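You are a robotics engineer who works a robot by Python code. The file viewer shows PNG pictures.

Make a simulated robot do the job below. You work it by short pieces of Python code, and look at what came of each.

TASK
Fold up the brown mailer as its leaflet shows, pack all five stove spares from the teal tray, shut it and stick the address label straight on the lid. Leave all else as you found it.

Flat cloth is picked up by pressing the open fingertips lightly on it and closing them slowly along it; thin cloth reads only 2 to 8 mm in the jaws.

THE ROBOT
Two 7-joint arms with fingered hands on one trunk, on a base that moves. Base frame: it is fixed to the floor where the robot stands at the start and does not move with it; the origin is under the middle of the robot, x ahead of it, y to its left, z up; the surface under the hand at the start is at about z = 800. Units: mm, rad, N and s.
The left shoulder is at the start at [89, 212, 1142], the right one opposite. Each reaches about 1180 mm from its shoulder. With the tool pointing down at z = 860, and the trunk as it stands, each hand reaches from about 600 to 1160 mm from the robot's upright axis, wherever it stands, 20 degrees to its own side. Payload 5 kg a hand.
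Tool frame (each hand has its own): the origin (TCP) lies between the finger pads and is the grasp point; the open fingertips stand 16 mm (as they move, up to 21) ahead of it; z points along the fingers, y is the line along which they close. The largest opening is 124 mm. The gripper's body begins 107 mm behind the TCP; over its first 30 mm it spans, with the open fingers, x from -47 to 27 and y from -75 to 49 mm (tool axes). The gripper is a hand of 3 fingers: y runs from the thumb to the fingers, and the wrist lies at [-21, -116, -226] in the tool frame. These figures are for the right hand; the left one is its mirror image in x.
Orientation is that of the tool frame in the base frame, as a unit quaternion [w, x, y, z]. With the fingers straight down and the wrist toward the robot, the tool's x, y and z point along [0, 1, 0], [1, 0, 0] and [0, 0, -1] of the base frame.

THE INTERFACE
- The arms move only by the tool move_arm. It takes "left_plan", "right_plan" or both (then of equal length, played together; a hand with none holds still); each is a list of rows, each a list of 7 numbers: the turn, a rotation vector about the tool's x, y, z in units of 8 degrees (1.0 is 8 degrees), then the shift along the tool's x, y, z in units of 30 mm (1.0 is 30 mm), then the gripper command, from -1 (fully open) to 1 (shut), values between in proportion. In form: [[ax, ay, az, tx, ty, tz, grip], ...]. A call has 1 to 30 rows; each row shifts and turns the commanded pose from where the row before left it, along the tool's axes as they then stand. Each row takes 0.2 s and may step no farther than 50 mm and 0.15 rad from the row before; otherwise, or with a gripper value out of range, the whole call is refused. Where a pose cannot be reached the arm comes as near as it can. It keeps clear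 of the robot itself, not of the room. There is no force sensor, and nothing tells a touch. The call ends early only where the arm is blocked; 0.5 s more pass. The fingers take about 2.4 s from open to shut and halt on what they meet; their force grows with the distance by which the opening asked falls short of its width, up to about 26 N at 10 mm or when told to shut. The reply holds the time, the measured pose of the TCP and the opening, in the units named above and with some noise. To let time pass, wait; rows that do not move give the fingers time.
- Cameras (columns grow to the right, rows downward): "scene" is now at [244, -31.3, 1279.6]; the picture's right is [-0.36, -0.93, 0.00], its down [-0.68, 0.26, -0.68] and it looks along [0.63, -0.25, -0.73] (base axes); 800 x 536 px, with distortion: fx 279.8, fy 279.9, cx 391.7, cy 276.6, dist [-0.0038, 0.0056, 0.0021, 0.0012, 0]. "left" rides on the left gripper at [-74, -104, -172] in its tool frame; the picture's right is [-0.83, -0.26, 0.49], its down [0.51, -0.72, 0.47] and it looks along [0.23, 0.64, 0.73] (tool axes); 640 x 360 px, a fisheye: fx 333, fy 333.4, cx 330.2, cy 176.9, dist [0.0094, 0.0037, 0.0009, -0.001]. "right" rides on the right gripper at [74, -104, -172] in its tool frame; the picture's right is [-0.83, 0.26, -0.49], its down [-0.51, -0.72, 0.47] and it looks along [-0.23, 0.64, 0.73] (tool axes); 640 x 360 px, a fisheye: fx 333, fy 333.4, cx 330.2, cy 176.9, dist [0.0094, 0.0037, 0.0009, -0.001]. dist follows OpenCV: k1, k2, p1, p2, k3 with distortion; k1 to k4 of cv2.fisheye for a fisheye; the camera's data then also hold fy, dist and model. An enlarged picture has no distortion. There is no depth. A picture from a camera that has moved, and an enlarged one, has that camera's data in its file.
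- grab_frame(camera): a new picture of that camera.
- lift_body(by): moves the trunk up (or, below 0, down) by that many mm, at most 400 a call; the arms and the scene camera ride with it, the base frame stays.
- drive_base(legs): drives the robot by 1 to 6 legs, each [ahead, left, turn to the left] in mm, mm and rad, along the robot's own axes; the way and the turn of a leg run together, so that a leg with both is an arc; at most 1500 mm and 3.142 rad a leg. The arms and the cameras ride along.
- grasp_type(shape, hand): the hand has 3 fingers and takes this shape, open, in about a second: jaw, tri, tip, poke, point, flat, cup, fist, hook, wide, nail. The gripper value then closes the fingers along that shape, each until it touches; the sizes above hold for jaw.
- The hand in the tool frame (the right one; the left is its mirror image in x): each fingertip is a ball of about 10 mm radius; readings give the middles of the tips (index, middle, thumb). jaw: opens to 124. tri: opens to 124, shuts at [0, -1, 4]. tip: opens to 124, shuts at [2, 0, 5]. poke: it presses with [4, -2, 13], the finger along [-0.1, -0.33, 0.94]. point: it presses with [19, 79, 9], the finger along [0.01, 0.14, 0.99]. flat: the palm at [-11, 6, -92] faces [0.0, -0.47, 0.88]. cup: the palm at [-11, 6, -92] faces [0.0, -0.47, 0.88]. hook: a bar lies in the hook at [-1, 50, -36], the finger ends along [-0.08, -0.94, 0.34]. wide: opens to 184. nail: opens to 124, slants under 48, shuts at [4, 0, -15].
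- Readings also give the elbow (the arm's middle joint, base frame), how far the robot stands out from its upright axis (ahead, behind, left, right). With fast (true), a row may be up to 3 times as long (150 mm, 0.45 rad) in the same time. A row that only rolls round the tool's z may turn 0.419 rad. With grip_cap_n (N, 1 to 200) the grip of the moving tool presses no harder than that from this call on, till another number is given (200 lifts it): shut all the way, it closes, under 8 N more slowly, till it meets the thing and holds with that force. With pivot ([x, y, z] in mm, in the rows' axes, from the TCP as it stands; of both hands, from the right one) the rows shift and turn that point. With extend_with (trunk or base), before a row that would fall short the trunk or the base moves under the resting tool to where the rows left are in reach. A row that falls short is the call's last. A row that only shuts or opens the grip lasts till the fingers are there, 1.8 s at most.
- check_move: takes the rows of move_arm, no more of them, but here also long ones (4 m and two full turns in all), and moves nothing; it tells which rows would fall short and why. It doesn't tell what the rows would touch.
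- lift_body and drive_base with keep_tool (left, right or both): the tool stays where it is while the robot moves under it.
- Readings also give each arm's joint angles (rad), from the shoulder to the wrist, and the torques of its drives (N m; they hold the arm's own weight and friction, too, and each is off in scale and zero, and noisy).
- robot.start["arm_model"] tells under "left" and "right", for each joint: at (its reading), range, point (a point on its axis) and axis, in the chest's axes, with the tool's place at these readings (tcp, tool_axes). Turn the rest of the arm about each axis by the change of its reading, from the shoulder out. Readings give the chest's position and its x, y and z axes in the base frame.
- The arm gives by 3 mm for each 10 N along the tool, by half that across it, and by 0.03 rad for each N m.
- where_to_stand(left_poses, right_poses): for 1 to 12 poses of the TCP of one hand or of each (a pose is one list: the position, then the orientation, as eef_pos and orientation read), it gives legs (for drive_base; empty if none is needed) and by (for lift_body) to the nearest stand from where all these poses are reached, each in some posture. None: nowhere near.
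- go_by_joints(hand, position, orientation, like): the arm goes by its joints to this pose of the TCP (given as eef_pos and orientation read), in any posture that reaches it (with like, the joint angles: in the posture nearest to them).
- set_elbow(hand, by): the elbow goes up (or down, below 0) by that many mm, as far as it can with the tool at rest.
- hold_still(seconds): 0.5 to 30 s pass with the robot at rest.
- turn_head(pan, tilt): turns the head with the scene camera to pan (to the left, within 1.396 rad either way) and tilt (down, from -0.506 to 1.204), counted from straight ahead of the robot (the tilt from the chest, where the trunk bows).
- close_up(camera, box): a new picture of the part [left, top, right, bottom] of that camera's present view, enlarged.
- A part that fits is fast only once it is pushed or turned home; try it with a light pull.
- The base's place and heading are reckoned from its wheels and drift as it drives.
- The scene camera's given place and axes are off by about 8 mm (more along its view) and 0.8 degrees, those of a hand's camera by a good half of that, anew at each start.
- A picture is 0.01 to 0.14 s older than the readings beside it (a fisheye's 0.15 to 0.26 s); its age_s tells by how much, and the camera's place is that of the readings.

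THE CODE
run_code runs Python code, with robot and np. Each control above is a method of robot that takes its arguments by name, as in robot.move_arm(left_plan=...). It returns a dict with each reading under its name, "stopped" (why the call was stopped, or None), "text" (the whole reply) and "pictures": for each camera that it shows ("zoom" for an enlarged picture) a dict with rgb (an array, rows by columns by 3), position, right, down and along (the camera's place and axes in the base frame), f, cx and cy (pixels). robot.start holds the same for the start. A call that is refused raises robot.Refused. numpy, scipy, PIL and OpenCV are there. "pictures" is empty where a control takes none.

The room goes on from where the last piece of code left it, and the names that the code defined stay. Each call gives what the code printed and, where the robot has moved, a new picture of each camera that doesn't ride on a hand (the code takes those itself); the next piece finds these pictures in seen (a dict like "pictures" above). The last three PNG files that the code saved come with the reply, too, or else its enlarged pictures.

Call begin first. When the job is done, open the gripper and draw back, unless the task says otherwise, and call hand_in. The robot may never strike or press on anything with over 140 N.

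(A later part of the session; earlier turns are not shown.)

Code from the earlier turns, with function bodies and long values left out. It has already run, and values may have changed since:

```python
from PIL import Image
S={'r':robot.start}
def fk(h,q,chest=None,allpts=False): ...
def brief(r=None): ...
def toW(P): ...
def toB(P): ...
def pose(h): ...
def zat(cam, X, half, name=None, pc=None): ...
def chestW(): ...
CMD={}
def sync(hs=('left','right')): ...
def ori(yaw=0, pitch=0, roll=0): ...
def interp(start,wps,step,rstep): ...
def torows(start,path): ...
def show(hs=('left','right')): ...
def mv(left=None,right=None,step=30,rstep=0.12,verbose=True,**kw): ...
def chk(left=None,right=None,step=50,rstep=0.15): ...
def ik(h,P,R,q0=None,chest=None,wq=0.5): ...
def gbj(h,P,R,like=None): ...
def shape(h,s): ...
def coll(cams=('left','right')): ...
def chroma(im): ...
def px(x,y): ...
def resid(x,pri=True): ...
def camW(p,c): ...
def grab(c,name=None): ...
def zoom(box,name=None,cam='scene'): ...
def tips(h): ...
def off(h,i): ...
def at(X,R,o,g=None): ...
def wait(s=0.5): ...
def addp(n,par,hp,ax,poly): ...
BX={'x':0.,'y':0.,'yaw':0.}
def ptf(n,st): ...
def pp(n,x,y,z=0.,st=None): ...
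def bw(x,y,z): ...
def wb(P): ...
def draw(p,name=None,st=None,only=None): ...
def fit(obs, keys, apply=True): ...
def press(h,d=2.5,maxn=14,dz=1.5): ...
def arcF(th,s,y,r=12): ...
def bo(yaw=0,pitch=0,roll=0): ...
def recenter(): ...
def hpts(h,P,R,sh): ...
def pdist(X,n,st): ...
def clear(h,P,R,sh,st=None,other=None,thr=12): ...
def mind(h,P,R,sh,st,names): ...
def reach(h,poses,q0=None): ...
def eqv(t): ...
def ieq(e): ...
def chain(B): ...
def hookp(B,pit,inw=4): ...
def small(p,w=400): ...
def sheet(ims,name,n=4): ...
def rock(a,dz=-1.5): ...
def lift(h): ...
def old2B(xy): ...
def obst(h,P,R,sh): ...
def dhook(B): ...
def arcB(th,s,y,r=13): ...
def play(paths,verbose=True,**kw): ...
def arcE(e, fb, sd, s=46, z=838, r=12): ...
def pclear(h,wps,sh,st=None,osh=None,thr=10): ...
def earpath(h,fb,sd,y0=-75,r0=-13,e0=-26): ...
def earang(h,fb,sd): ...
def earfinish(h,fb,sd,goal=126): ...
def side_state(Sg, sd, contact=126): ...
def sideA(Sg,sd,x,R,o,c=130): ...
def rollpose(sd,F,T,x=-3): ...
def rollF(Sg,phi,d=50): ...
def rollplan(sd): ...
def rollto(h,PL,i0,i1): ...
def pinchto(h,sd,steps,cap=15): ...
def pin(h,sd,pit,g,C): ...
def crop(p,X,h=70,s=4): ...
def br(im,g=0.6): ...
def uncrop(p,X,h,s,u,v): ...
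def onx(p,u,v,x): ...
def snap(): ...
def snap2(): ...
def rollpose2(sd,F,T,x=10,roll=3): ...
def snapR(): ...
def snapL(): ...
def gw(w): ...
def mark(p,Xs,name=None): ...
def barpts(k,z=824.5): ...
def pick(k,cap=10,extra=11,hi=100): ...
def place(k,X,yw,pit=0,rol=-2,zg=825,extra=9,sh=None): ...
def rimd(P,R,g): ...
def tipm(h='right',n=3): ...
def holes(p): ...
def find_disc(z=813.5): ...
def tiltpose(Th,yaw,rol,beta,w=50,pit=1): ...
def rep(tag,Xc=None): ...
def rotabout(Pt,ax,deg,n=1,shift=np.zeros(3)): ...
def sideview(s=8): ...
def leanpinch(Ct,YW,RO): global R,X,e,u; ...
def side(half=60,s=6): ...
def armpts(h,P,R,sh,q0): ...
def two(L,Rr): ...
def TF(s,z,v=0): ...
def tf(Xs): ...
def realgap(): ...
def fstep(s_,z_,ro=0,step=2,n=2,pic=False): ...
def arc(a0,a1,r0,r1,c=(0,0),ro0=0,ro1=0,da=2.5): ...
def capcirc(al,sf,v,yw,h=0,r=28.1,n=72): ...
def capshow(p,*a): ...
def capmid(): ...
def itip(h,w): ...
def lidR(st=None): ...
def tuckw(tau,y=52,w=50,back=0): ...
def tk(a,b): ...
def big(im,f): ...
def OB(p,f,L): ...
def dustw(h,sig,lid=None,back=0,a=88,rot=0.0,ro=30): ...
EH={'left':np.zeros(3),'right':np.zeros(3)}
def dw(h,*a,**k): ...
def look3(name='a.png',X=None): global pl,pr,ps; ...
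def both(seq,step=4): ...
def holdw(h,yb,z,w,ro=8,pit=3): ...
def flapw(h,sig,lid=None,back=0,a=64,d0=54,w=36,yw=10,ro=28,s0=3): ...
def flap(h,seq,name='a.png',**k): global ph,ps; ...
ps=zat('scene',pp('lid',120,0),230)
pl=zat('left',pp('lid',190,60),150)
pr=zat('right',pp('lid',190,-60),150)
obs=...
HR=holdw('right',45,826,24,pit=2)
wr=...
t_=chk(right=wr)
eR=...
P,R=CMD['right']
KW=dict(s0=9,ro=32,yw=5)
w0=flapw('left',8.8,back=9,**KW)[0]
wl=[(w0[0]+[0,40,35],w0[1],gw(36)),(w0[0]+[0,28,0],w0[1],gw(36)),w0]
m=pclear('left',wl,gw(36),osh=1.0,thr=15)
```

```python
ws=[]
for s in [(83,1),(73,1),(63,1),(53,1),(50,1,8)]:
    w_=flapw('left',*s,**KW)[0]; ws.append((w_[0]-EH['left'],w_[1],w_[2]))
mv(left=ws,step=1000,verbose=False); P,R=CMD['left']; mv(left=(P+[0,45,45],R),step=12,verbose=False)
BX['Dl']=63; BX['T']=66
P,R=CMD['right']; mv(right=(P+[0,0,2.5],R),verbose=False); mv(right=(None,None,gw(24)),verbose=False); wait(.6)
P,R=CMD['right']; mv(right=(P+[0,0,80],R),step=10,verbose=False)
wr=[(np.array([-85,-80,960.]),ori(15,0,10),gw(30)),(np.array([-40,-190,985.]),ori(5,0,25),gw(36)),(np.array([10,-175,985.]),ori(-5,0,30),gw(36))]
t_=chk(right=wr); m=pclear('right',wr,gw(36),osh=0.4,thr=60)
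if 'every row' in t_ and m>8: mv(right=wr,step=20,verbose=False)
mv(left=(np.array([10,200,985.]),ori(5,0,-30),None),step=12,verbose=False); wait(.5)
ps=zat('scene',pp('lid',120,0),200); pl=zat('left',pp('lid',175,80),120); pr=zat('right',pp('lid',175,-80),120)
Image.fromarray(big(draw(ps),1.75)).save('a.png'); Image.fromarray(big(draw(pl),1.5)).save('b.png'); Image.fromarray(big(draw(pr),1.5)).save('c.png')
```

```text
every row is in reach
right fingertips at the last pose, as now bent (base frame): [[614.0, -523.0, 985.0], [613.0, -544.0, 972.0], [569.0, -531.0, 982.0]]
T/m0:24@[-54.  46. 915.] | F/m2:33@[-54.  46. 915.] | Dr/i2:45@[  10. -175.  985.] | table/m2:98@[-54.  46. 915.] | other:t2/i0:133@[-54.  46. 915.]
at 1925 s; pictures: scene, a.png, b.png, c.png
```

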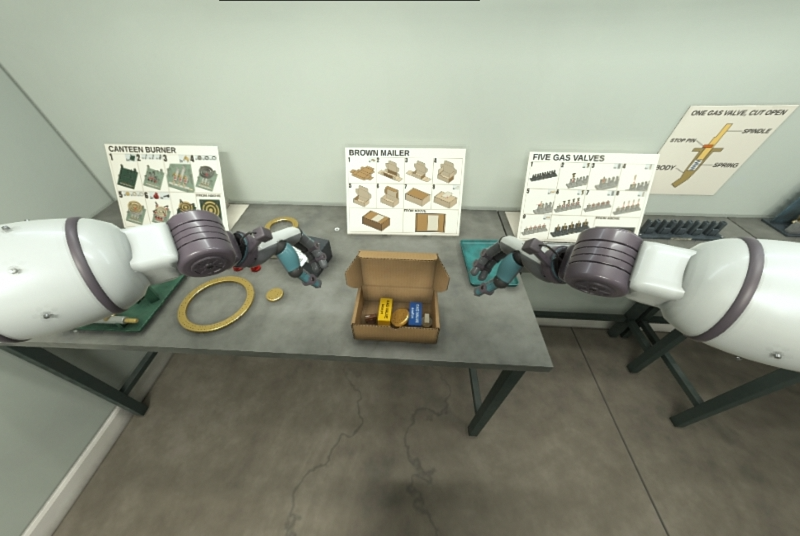

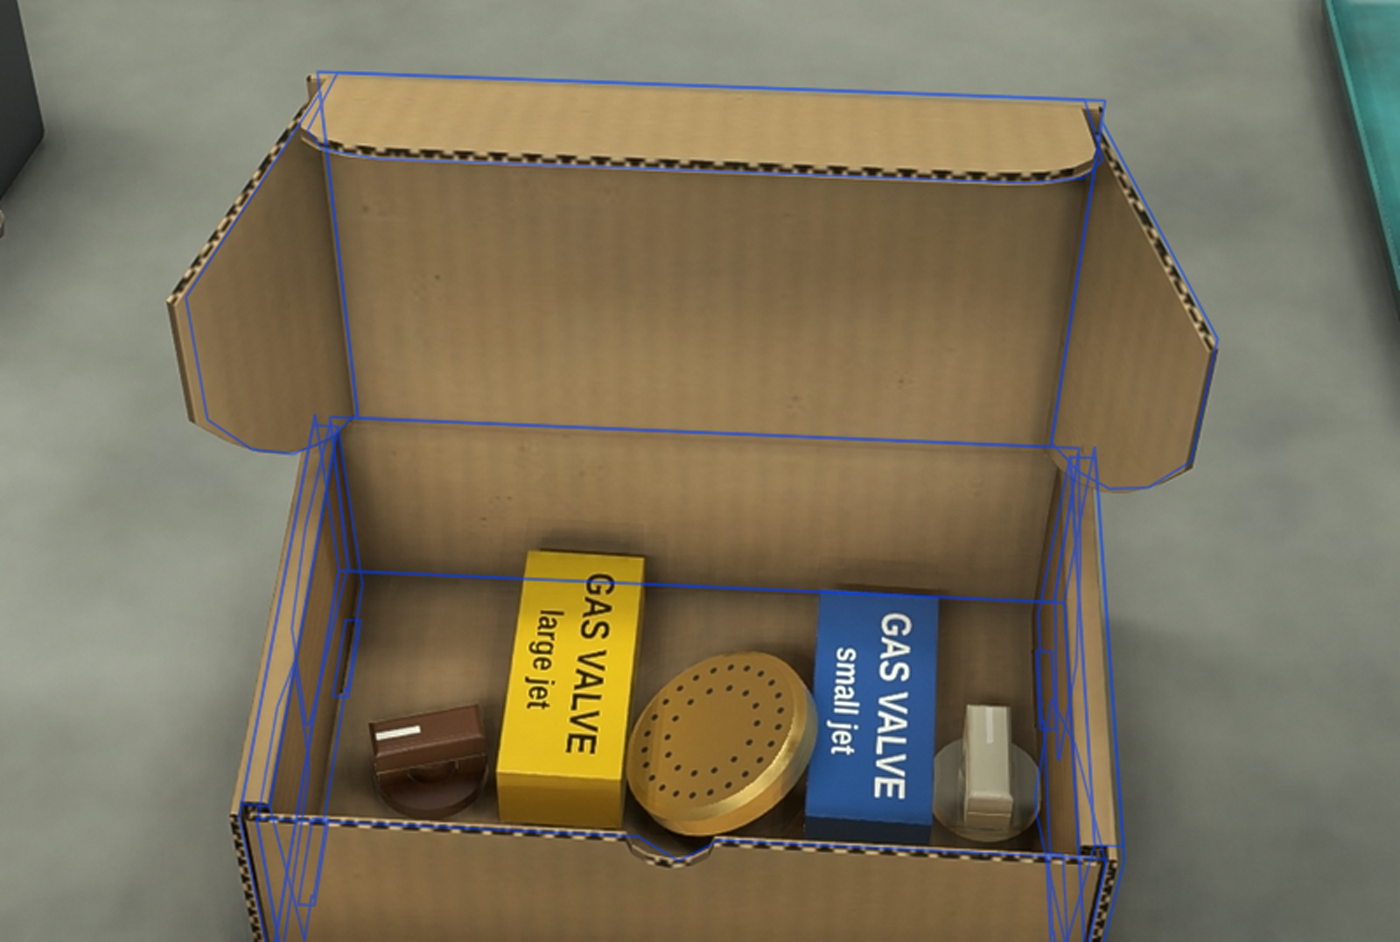

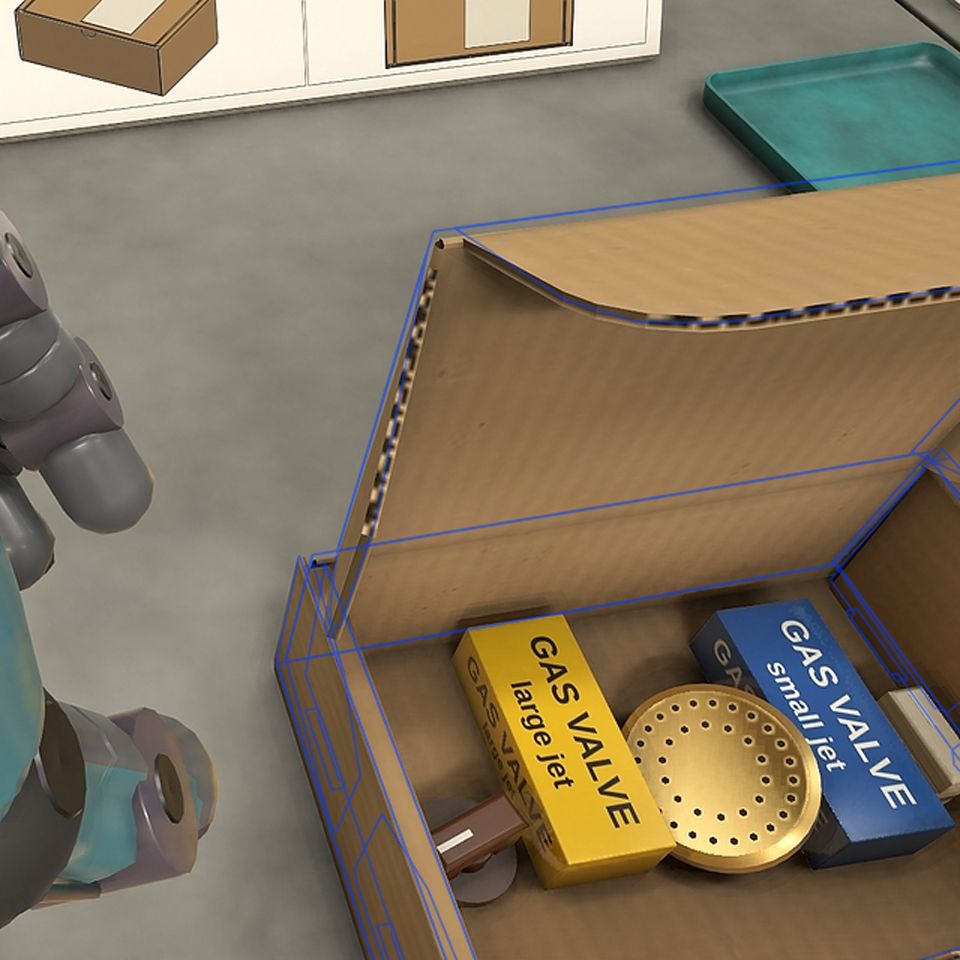

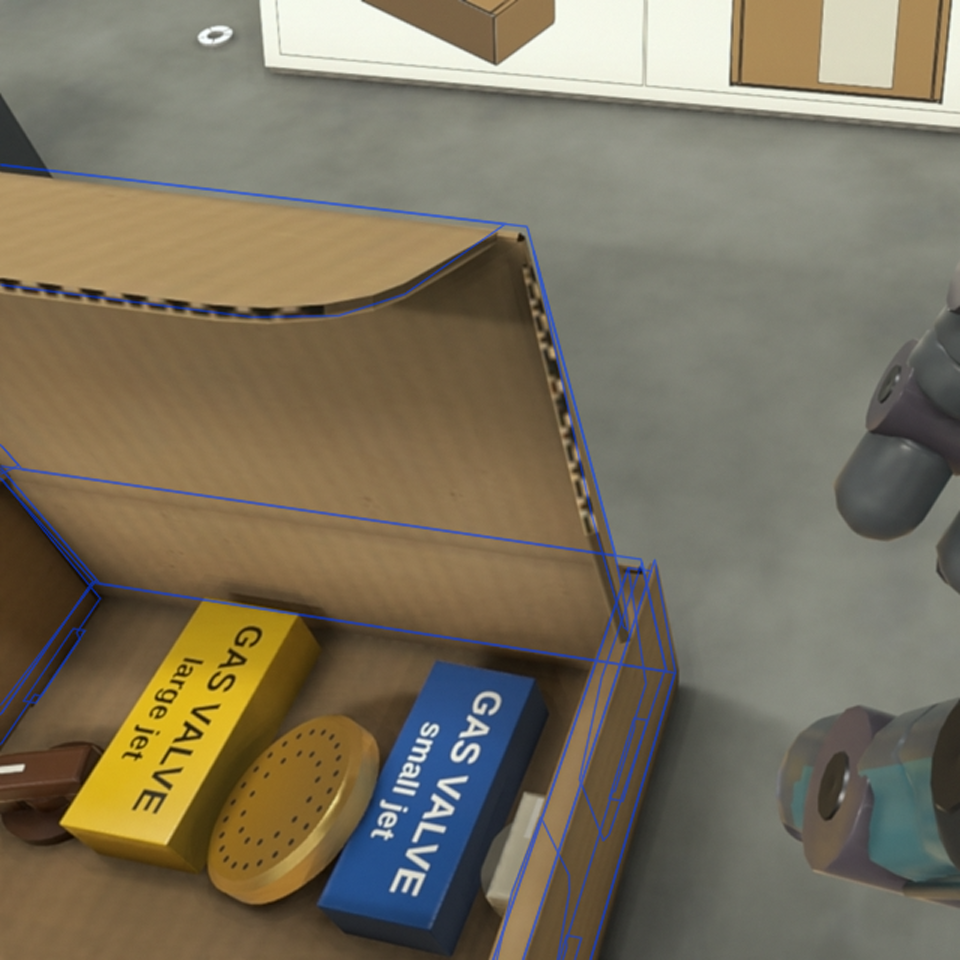

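```python
KW=dict(s0=62,ro=30,yw=-12,a=87,d0=52.5,w=36)
BX['lid']=1.5; BX['y']=11.8
for sig,lid in((62,1.5),(93,1.5),(93,25),(93,50)):
    for h in('left','right'):
        w_,st=flapw(h,sig,lid,**KW); q,er=ik(h,w_[0],w_[1]); print(sig,lid,h,w_[0].round(),round(er,1),q.round(2),clear(h,w_[0],w_[1],gw(36),st,thr=14))
def fw(h,*s): w_=flapw(h,*s,**KW)[0]; return (w_[0]-EH[h],w_[1],w_[2])
EH={'left':np.zeros(3),'right':np.zeros(3)}
mv(left=fw('left',62,1.5,10),right=fw('right',62,1.5,10),step=8,verbose=False); wait(.5)
for h in('left','right'):
    w_=flapw(h,62,1.5,10,**KW)[0]; EH[h]=tipm(h,4)[0]-(w_[0]+w_[1]@itip(h,36)); print(h,EH[h].round(1))
def both(seq,name='a.png'):
    global ps,pl,pr
    mv(left=[fw('left',*s) for s in seq],right=[fw('right',*s) for s in seq],step=1000,verbose=False); wait(.5)
    s=seq[-1]; BX['Dl']=BX['Dr']=s[0]; BX['lid']=s[1]
    for h in('left','right'):
        w_=flapw(h,*s,**KW)[0]; print(s,h,tips(h)[0].round(1),(tips(h)[0]-(w_[0]+w_[1]@itip(h,36))).round(1))
    ps=zat('scene',pp('lid',150,0),170); pl=zat('left',pp('Dl',190,125),85); pr=zat('right',pp('Dr',190,-125),85)
    sheet([draw(pl),draw(pr),draw(ps),ps['rgb']],name,2)
both([(62,1.5,6),(62,1.5,2)]+[(s,1.5) for s in (63,67,71,75,79,83,86,89,92)])
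```

```text
62 1.5 left [ 10. 146. 956.] 0.0 [ 1.58  1.07 -1.53  2.18  0.64 -0.87  1.72] Dl/i2:-3 Dl/i1:-1 Dl/m2:14 table/m2:135
62 1.5 right [  14. -123.  956.] 0.0 [ 1.47  1.11 -1.42  2.25  0.54 -0.99  1.83] Dr/i2:-3 Dr/i1:-1 Dr/m2:14 table/m2:135
93 1.5 left [  4. 120. 956.] 0.0 [ 1.57  1.03 -1.52  2.2   0.6  -0.92  1.76] Dl/i2:-1 Dl/i1:0 table/m2:134
93 1.5 right [  7. -97. 956.] 0.0 [ 1.46  1.06 -1.42  2.27  0.52 -1.05  1.87] Dr/i2:-1 Dr/i1:0 table/m2:134
93 25 left [-26. 120. 929.] 0.0 [ 1.5   1.05 -1.52  2.24  0.5  -0.92  1.81] Dl/i2:-2 Dl/i1:0 Dl/i0:10 table/m2:107
93 25 right [-23. -97. 929.] 0.0 [ 1.39  1.08 -1.43  2.31  0.42 -1.06  1.92] Dr/i2:-2 Dr/i1:0 Dr/i0:10 table/m2:107
93 50 left [-44. 119. 890.] 0.0 [ 1.41  1.05 -1.53  2.24  0.39 -0.9   1.84] Dl/i2:-2 Dl/i1:-1 Sl/m2:5 Ul/m2:5 Dl/i0:8 Il/i2:8 Ul/i2:8 Sl/i2:9 eFl/m2:11 Il/m2:12 F/t2:13 Sl/t2:13 eFl/i2:13 lid/i0:13 lid/i1:13 table/m2:68
93 50 right [-40. -98. 890.] 0.0 [ 1.31  1.07 -1.45  2.3   0.31 -1.04  1.95] Dr/i2:-2 Dr/i1:-1 Sr/m2:5 Ur/m2:5 Dr/i0:8 Ir/i2:8 Ur/i2:8 Sr/i2:9 Ir/m2:12 F/t2:13 Sr/t2:13 eFr/i2:13 lid/i0:13 lid/i1:13 table/m2:68
left [ 0.3 -2.7  0.4]
right [-1.8 -0.9 -0.9]
(92, 1.5) left [ 31.7 118.5 955.4] [-1.5  0.6 -1. ]
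(92, 1.5) right [ 38.2 -96.  956.2] [ 1.7 -2.2 -0.3]
at 1935 s; pictures: scene, a.png
```

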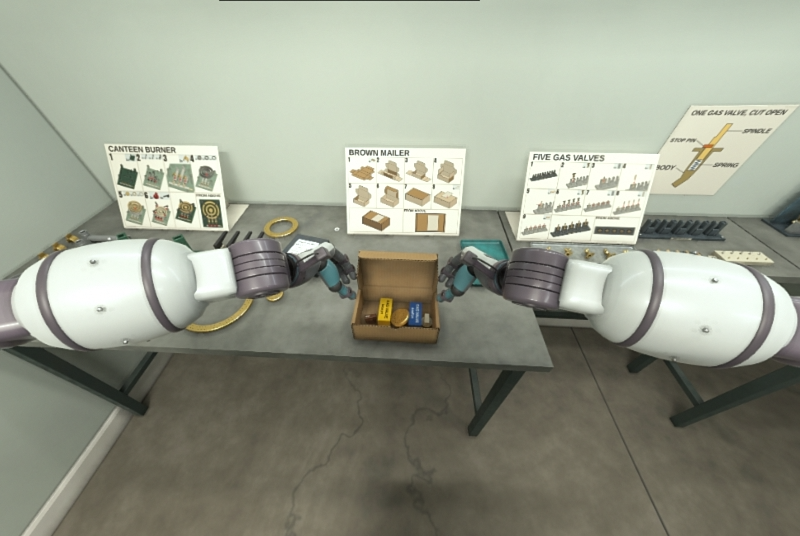

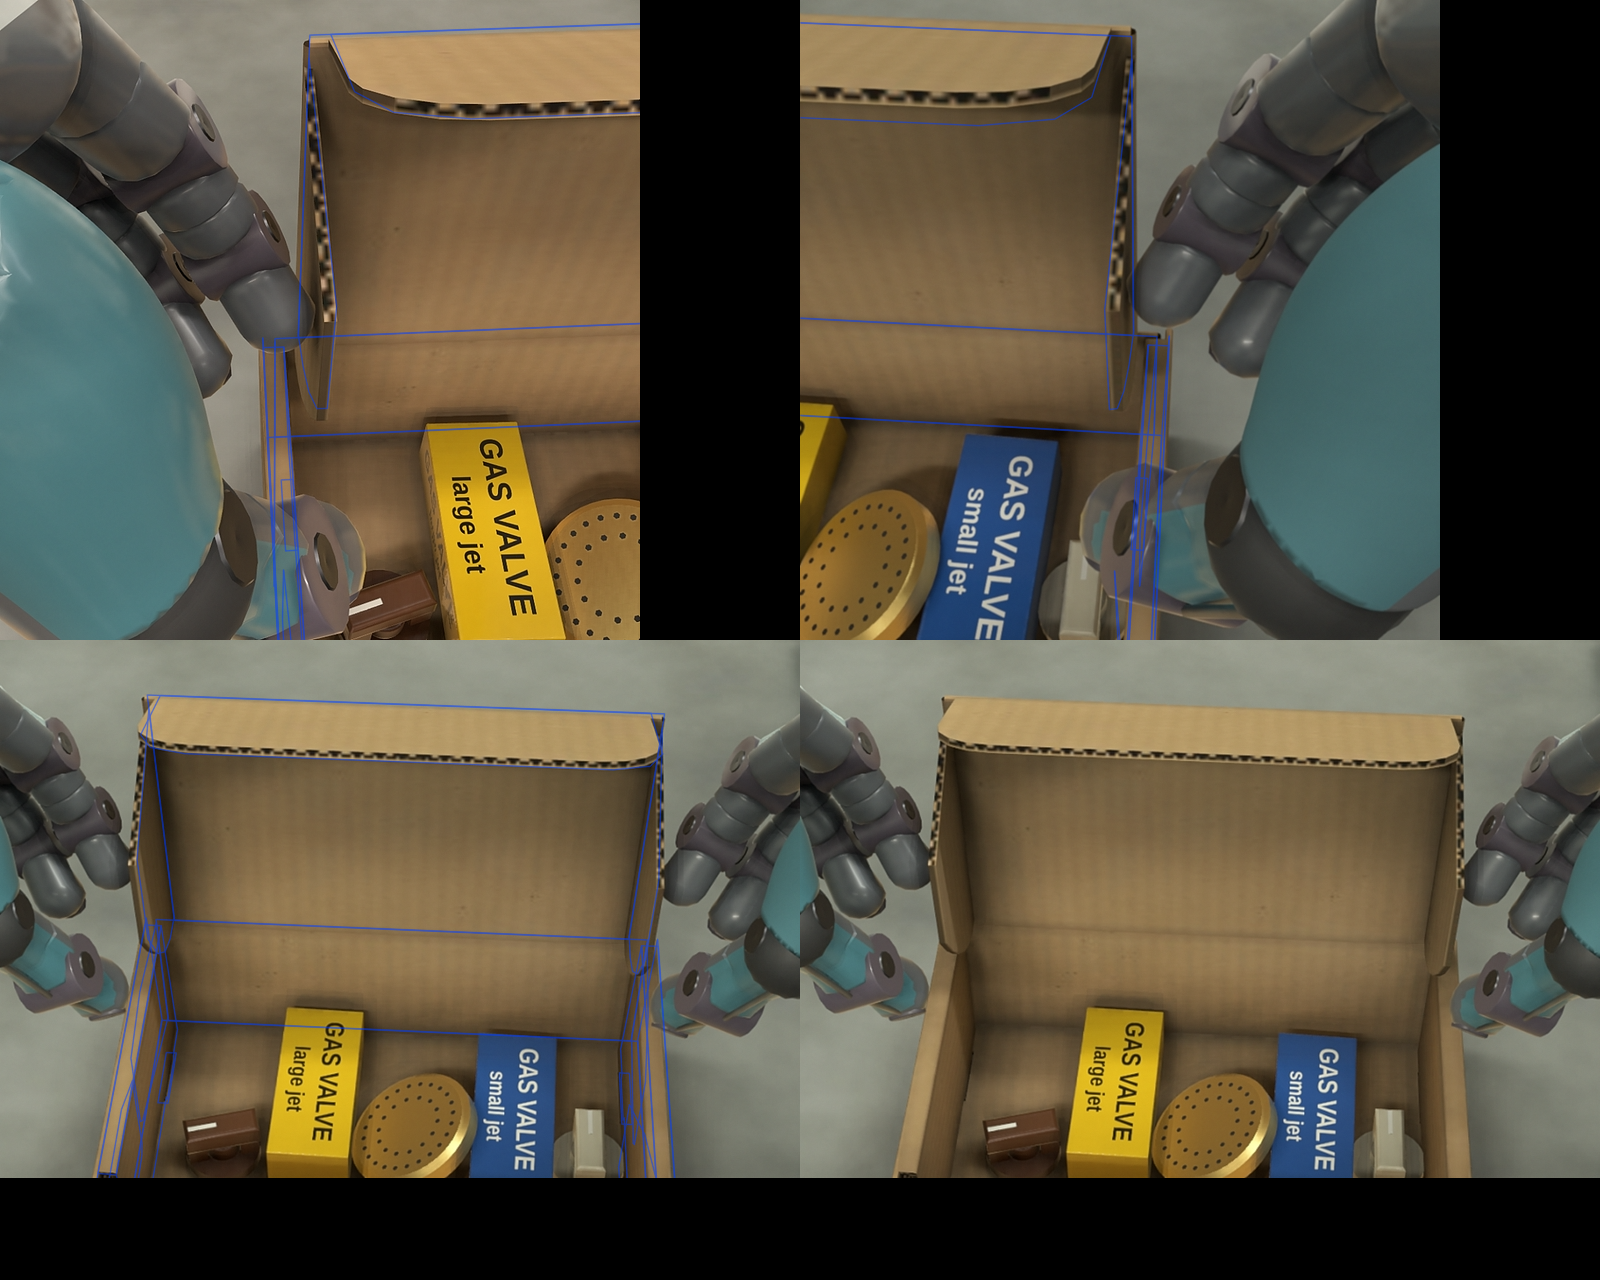

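```python
both([(94,1.5)]+[(94,l) for l in np.arange(4,22.1,2)])
```

```text
(94, np.float64(22.0)) left [  4.5 118.9 932.7] [-1.8  3.1 -0.7]
(94, np.float64(22.0)) right [ 11.5 -91.2 934.2] [2.  1.2 0.8]
at 1938 s; pictures: scene, a.png
```

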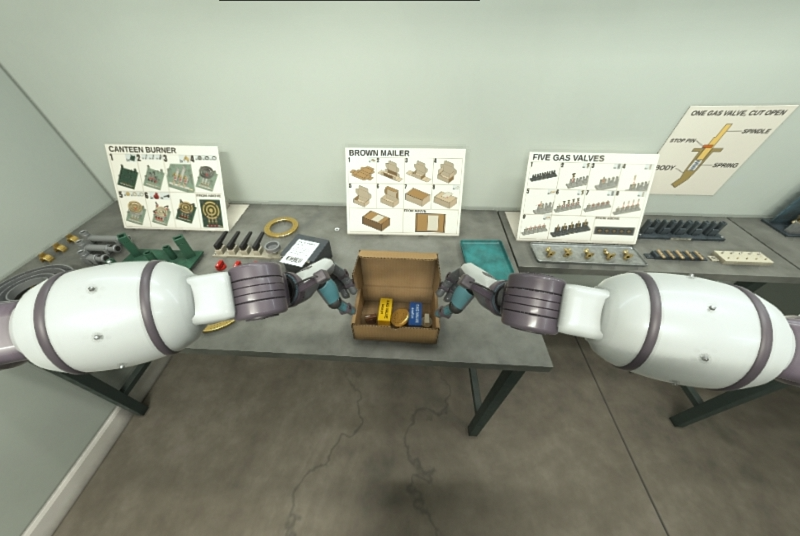

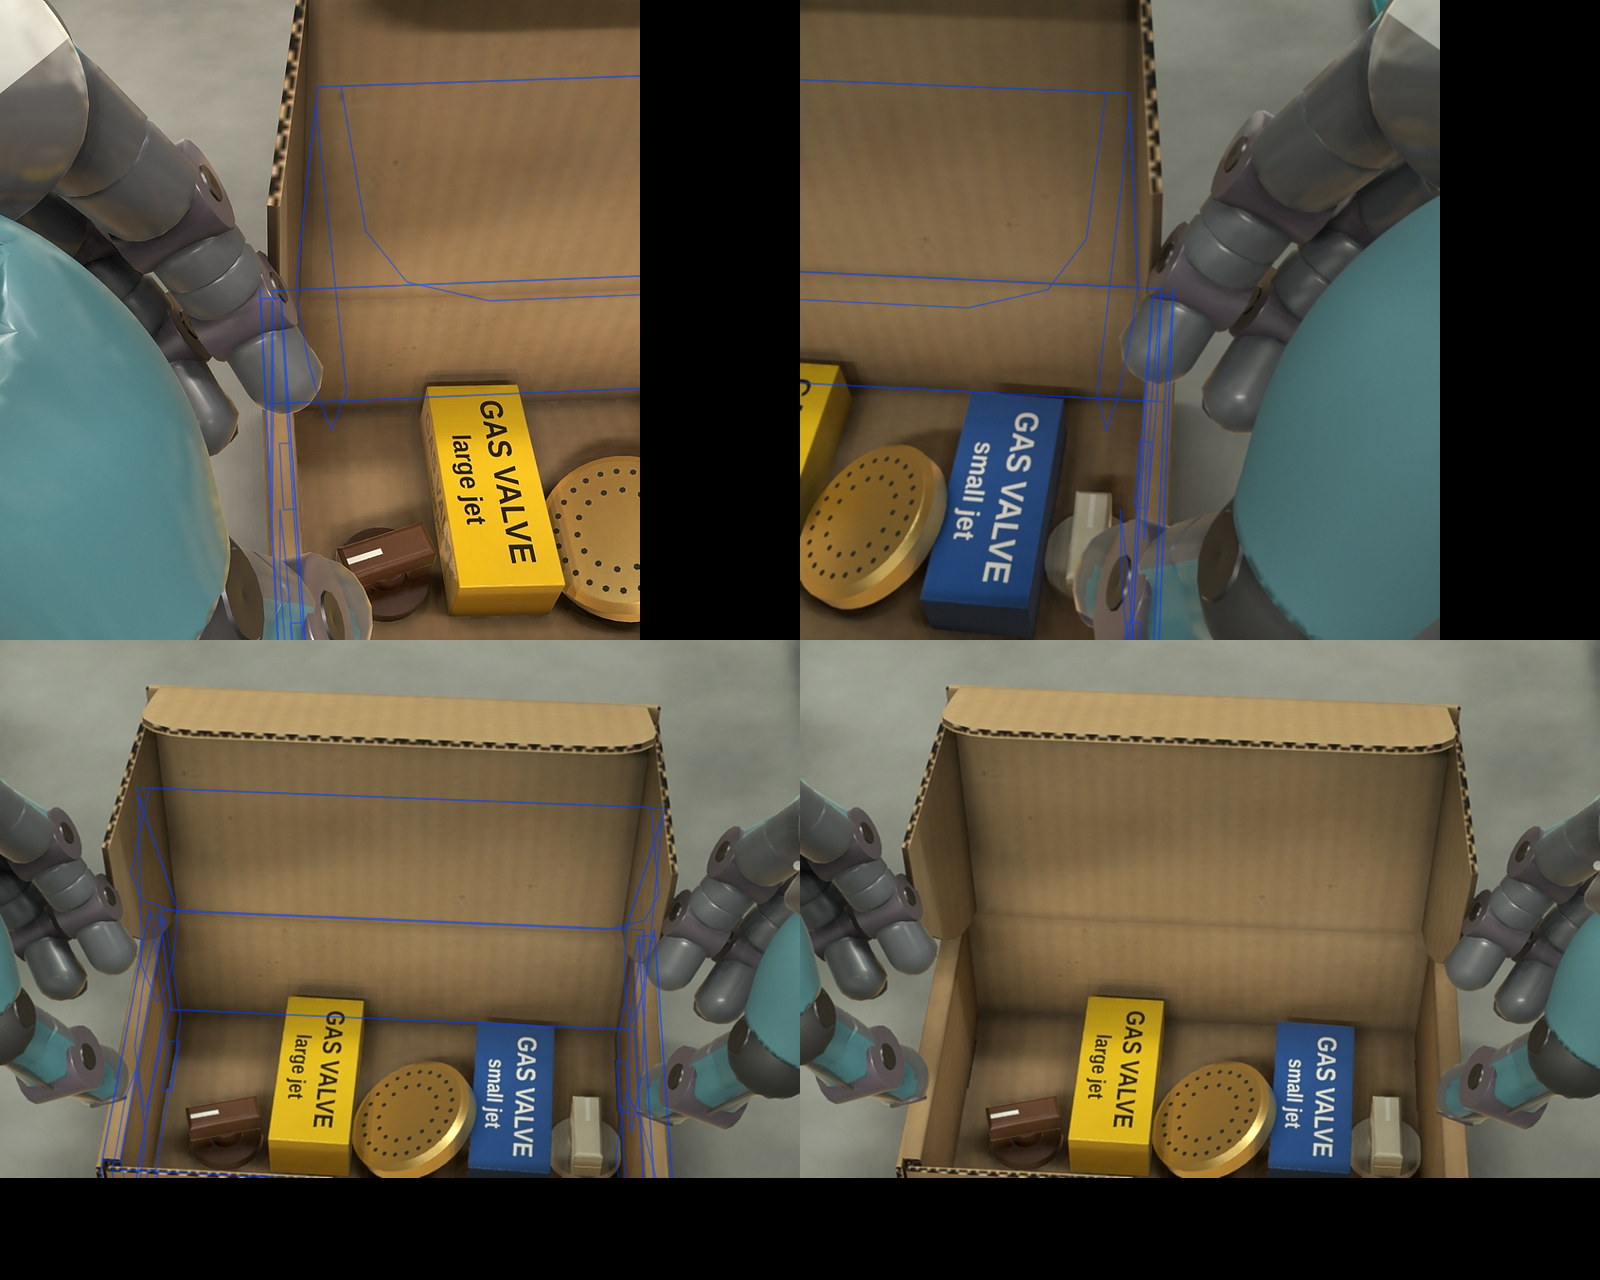

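```python
PL,RL_=CMD['left']; PR,RR_=CMD['right']
mv(left=(PL+[0,38,8],RL_),right=(PR+[0,-38,8],RR_),step=5,verbose=False)
KW=dict(s0=64,ro=30,yw=-12,a=88,d0=40,w=36)
mv(left=[fw('left',64,1.5,22),fw('left',64,1.5,9)],right=[fw('right',64,1.5,22),fw('right',64,1.5,9)],step=8,verbose=False); wait(.5)
BX.update(lid=1.5,Dl=64,Dr=64)
sheet([draw(zat('left',pp('Dl',190,125),85)),draw(zat('right',pp('Dr',190,-125),85)),draw(zat('scene',pp('lid',150,0),170))],'b.png',2)
both([(64,1.5,5),(64,1.5,2)]+[(s,1.5) for s in (65,70,75,80,85,89,93,96)],'a.png')
```

```text
(96, 1.5) left [ 43.5 117.2 958. ] [-2.   1.1  0.3]
(96, 1.5) right [ 49.  -95.1 957.3] [ 0.3 -3.6 -0.4]
at 1946 s; pictures: scene, b.png, a.png
```

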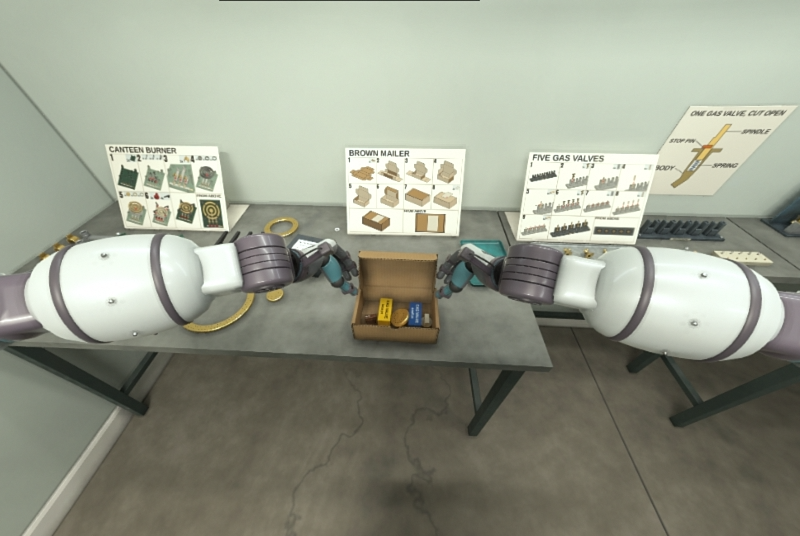

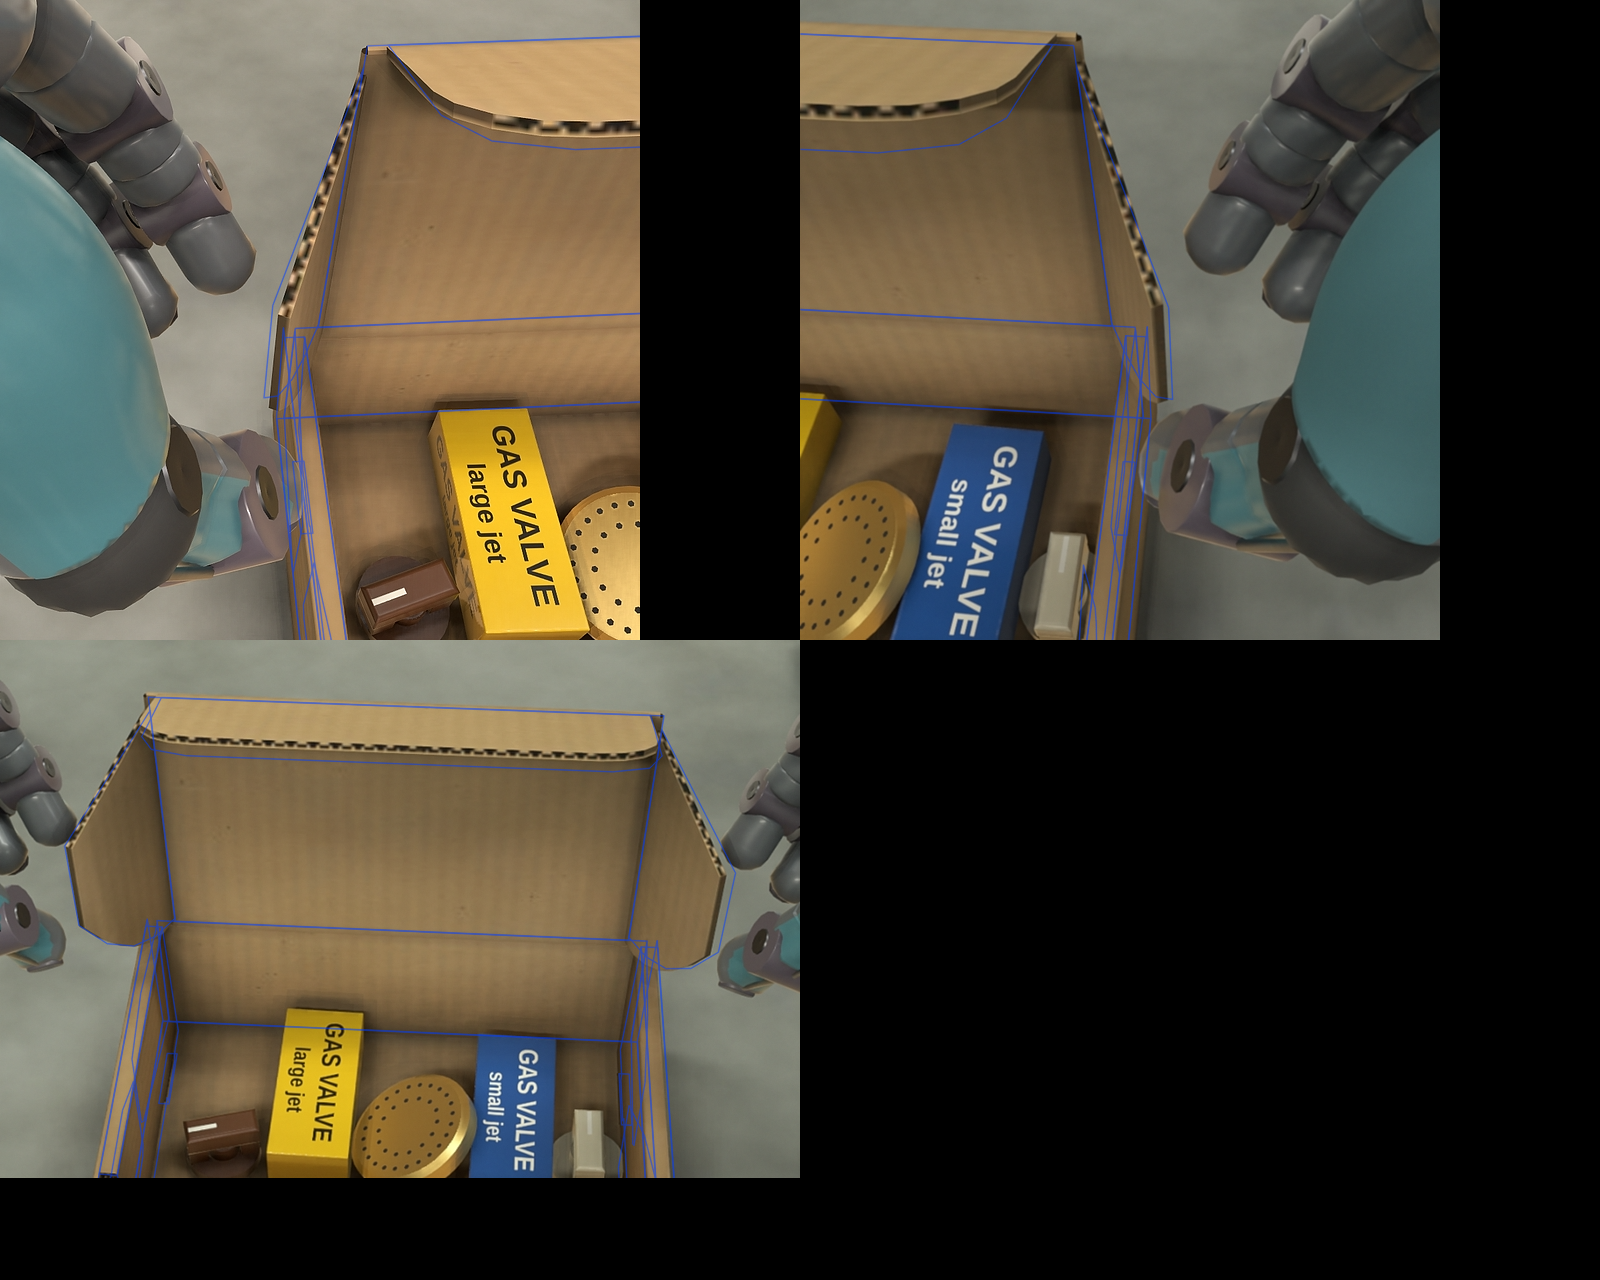

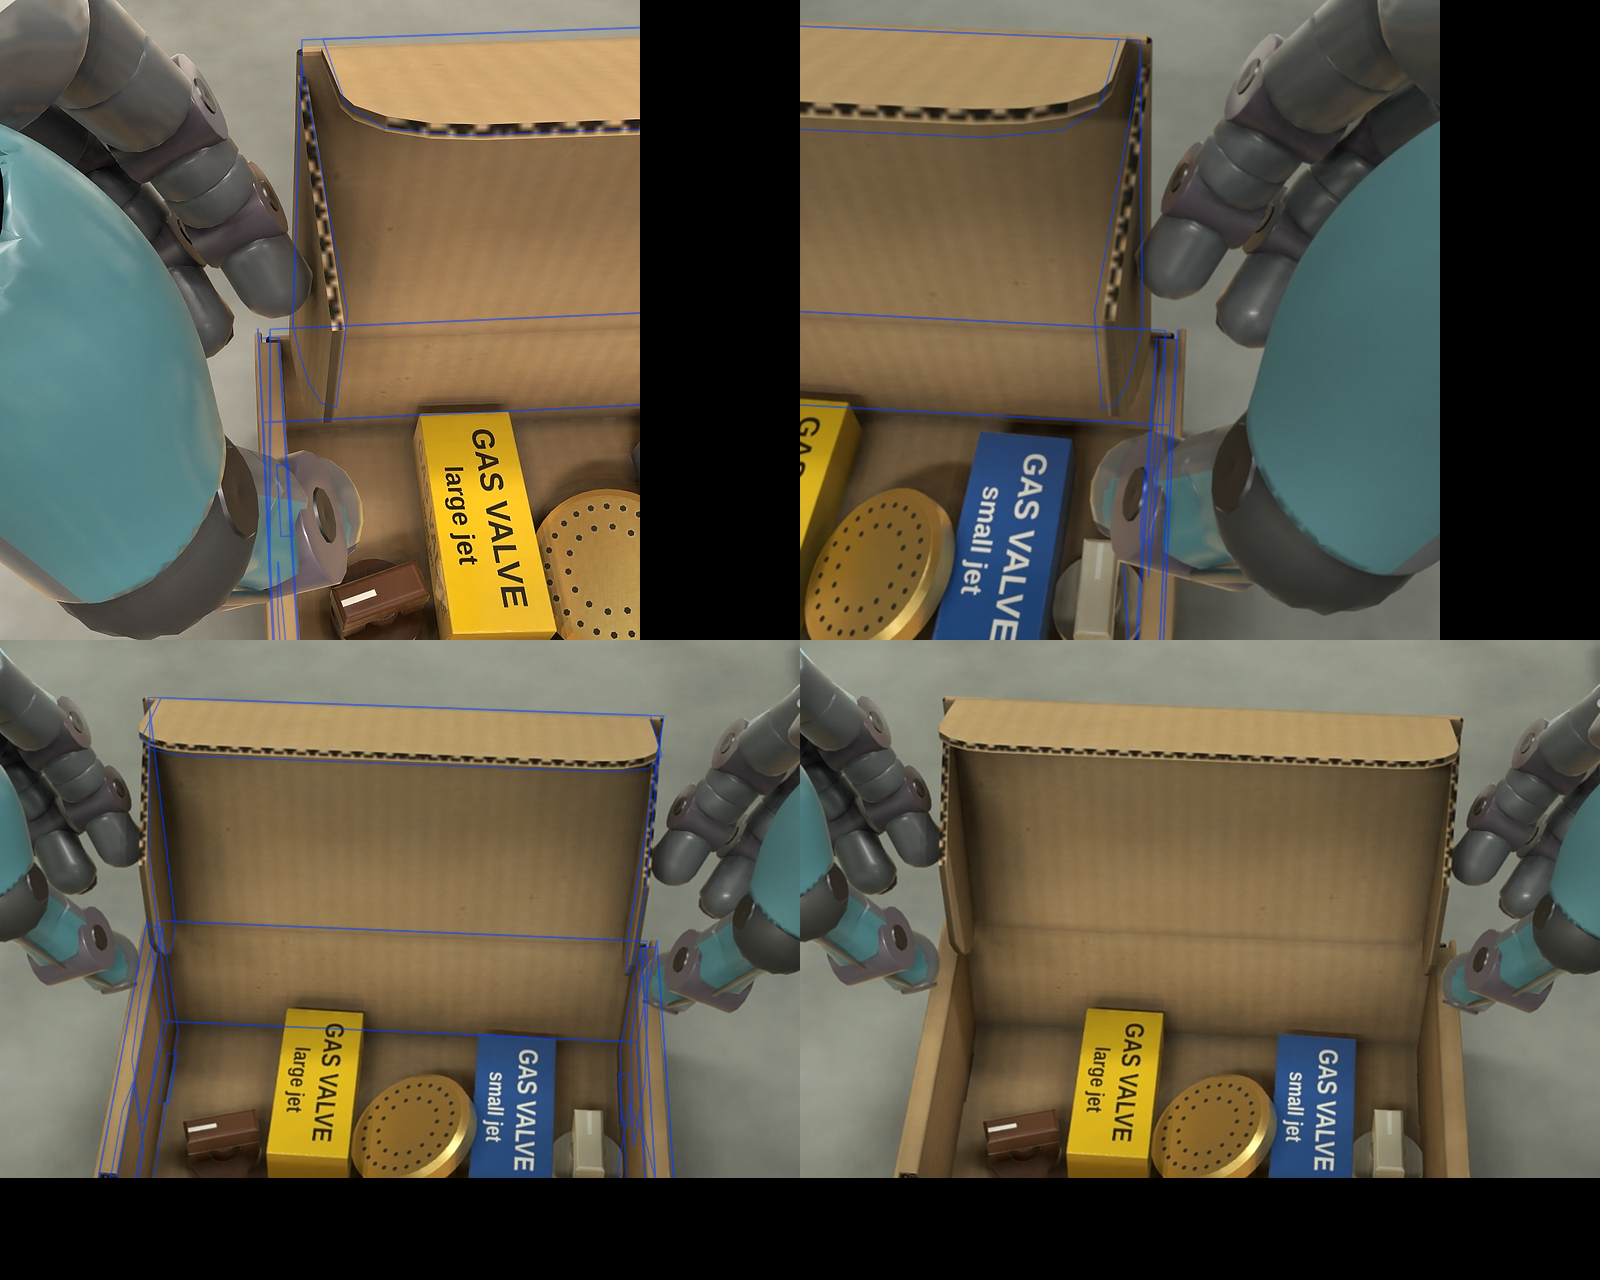

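```python
ims=[]; Xc=pp('lid',150,0)
for l in (5.5,9.5,13.5,17.5):
    seq=[(96,l-2),(96,l)]
    mv(left=[fw('left',*s) for s in seq],right=[fw('right',*s) for s in seq],step=1000,verbose=False); BX['lid']=l
    ims.append(draw(zat('scene',Xc,170),only=['lid','B','Dl','Dr','T']))
sheet(ims,'a.png',2)
sheet([draw(zat('left',pp('Dl',165,115),70)),draw(zat('right',pp('Dr',165,-115),70))],'b.png',2)
```

```text
at 1949 s; pictures: scene, a.png, b.png
```

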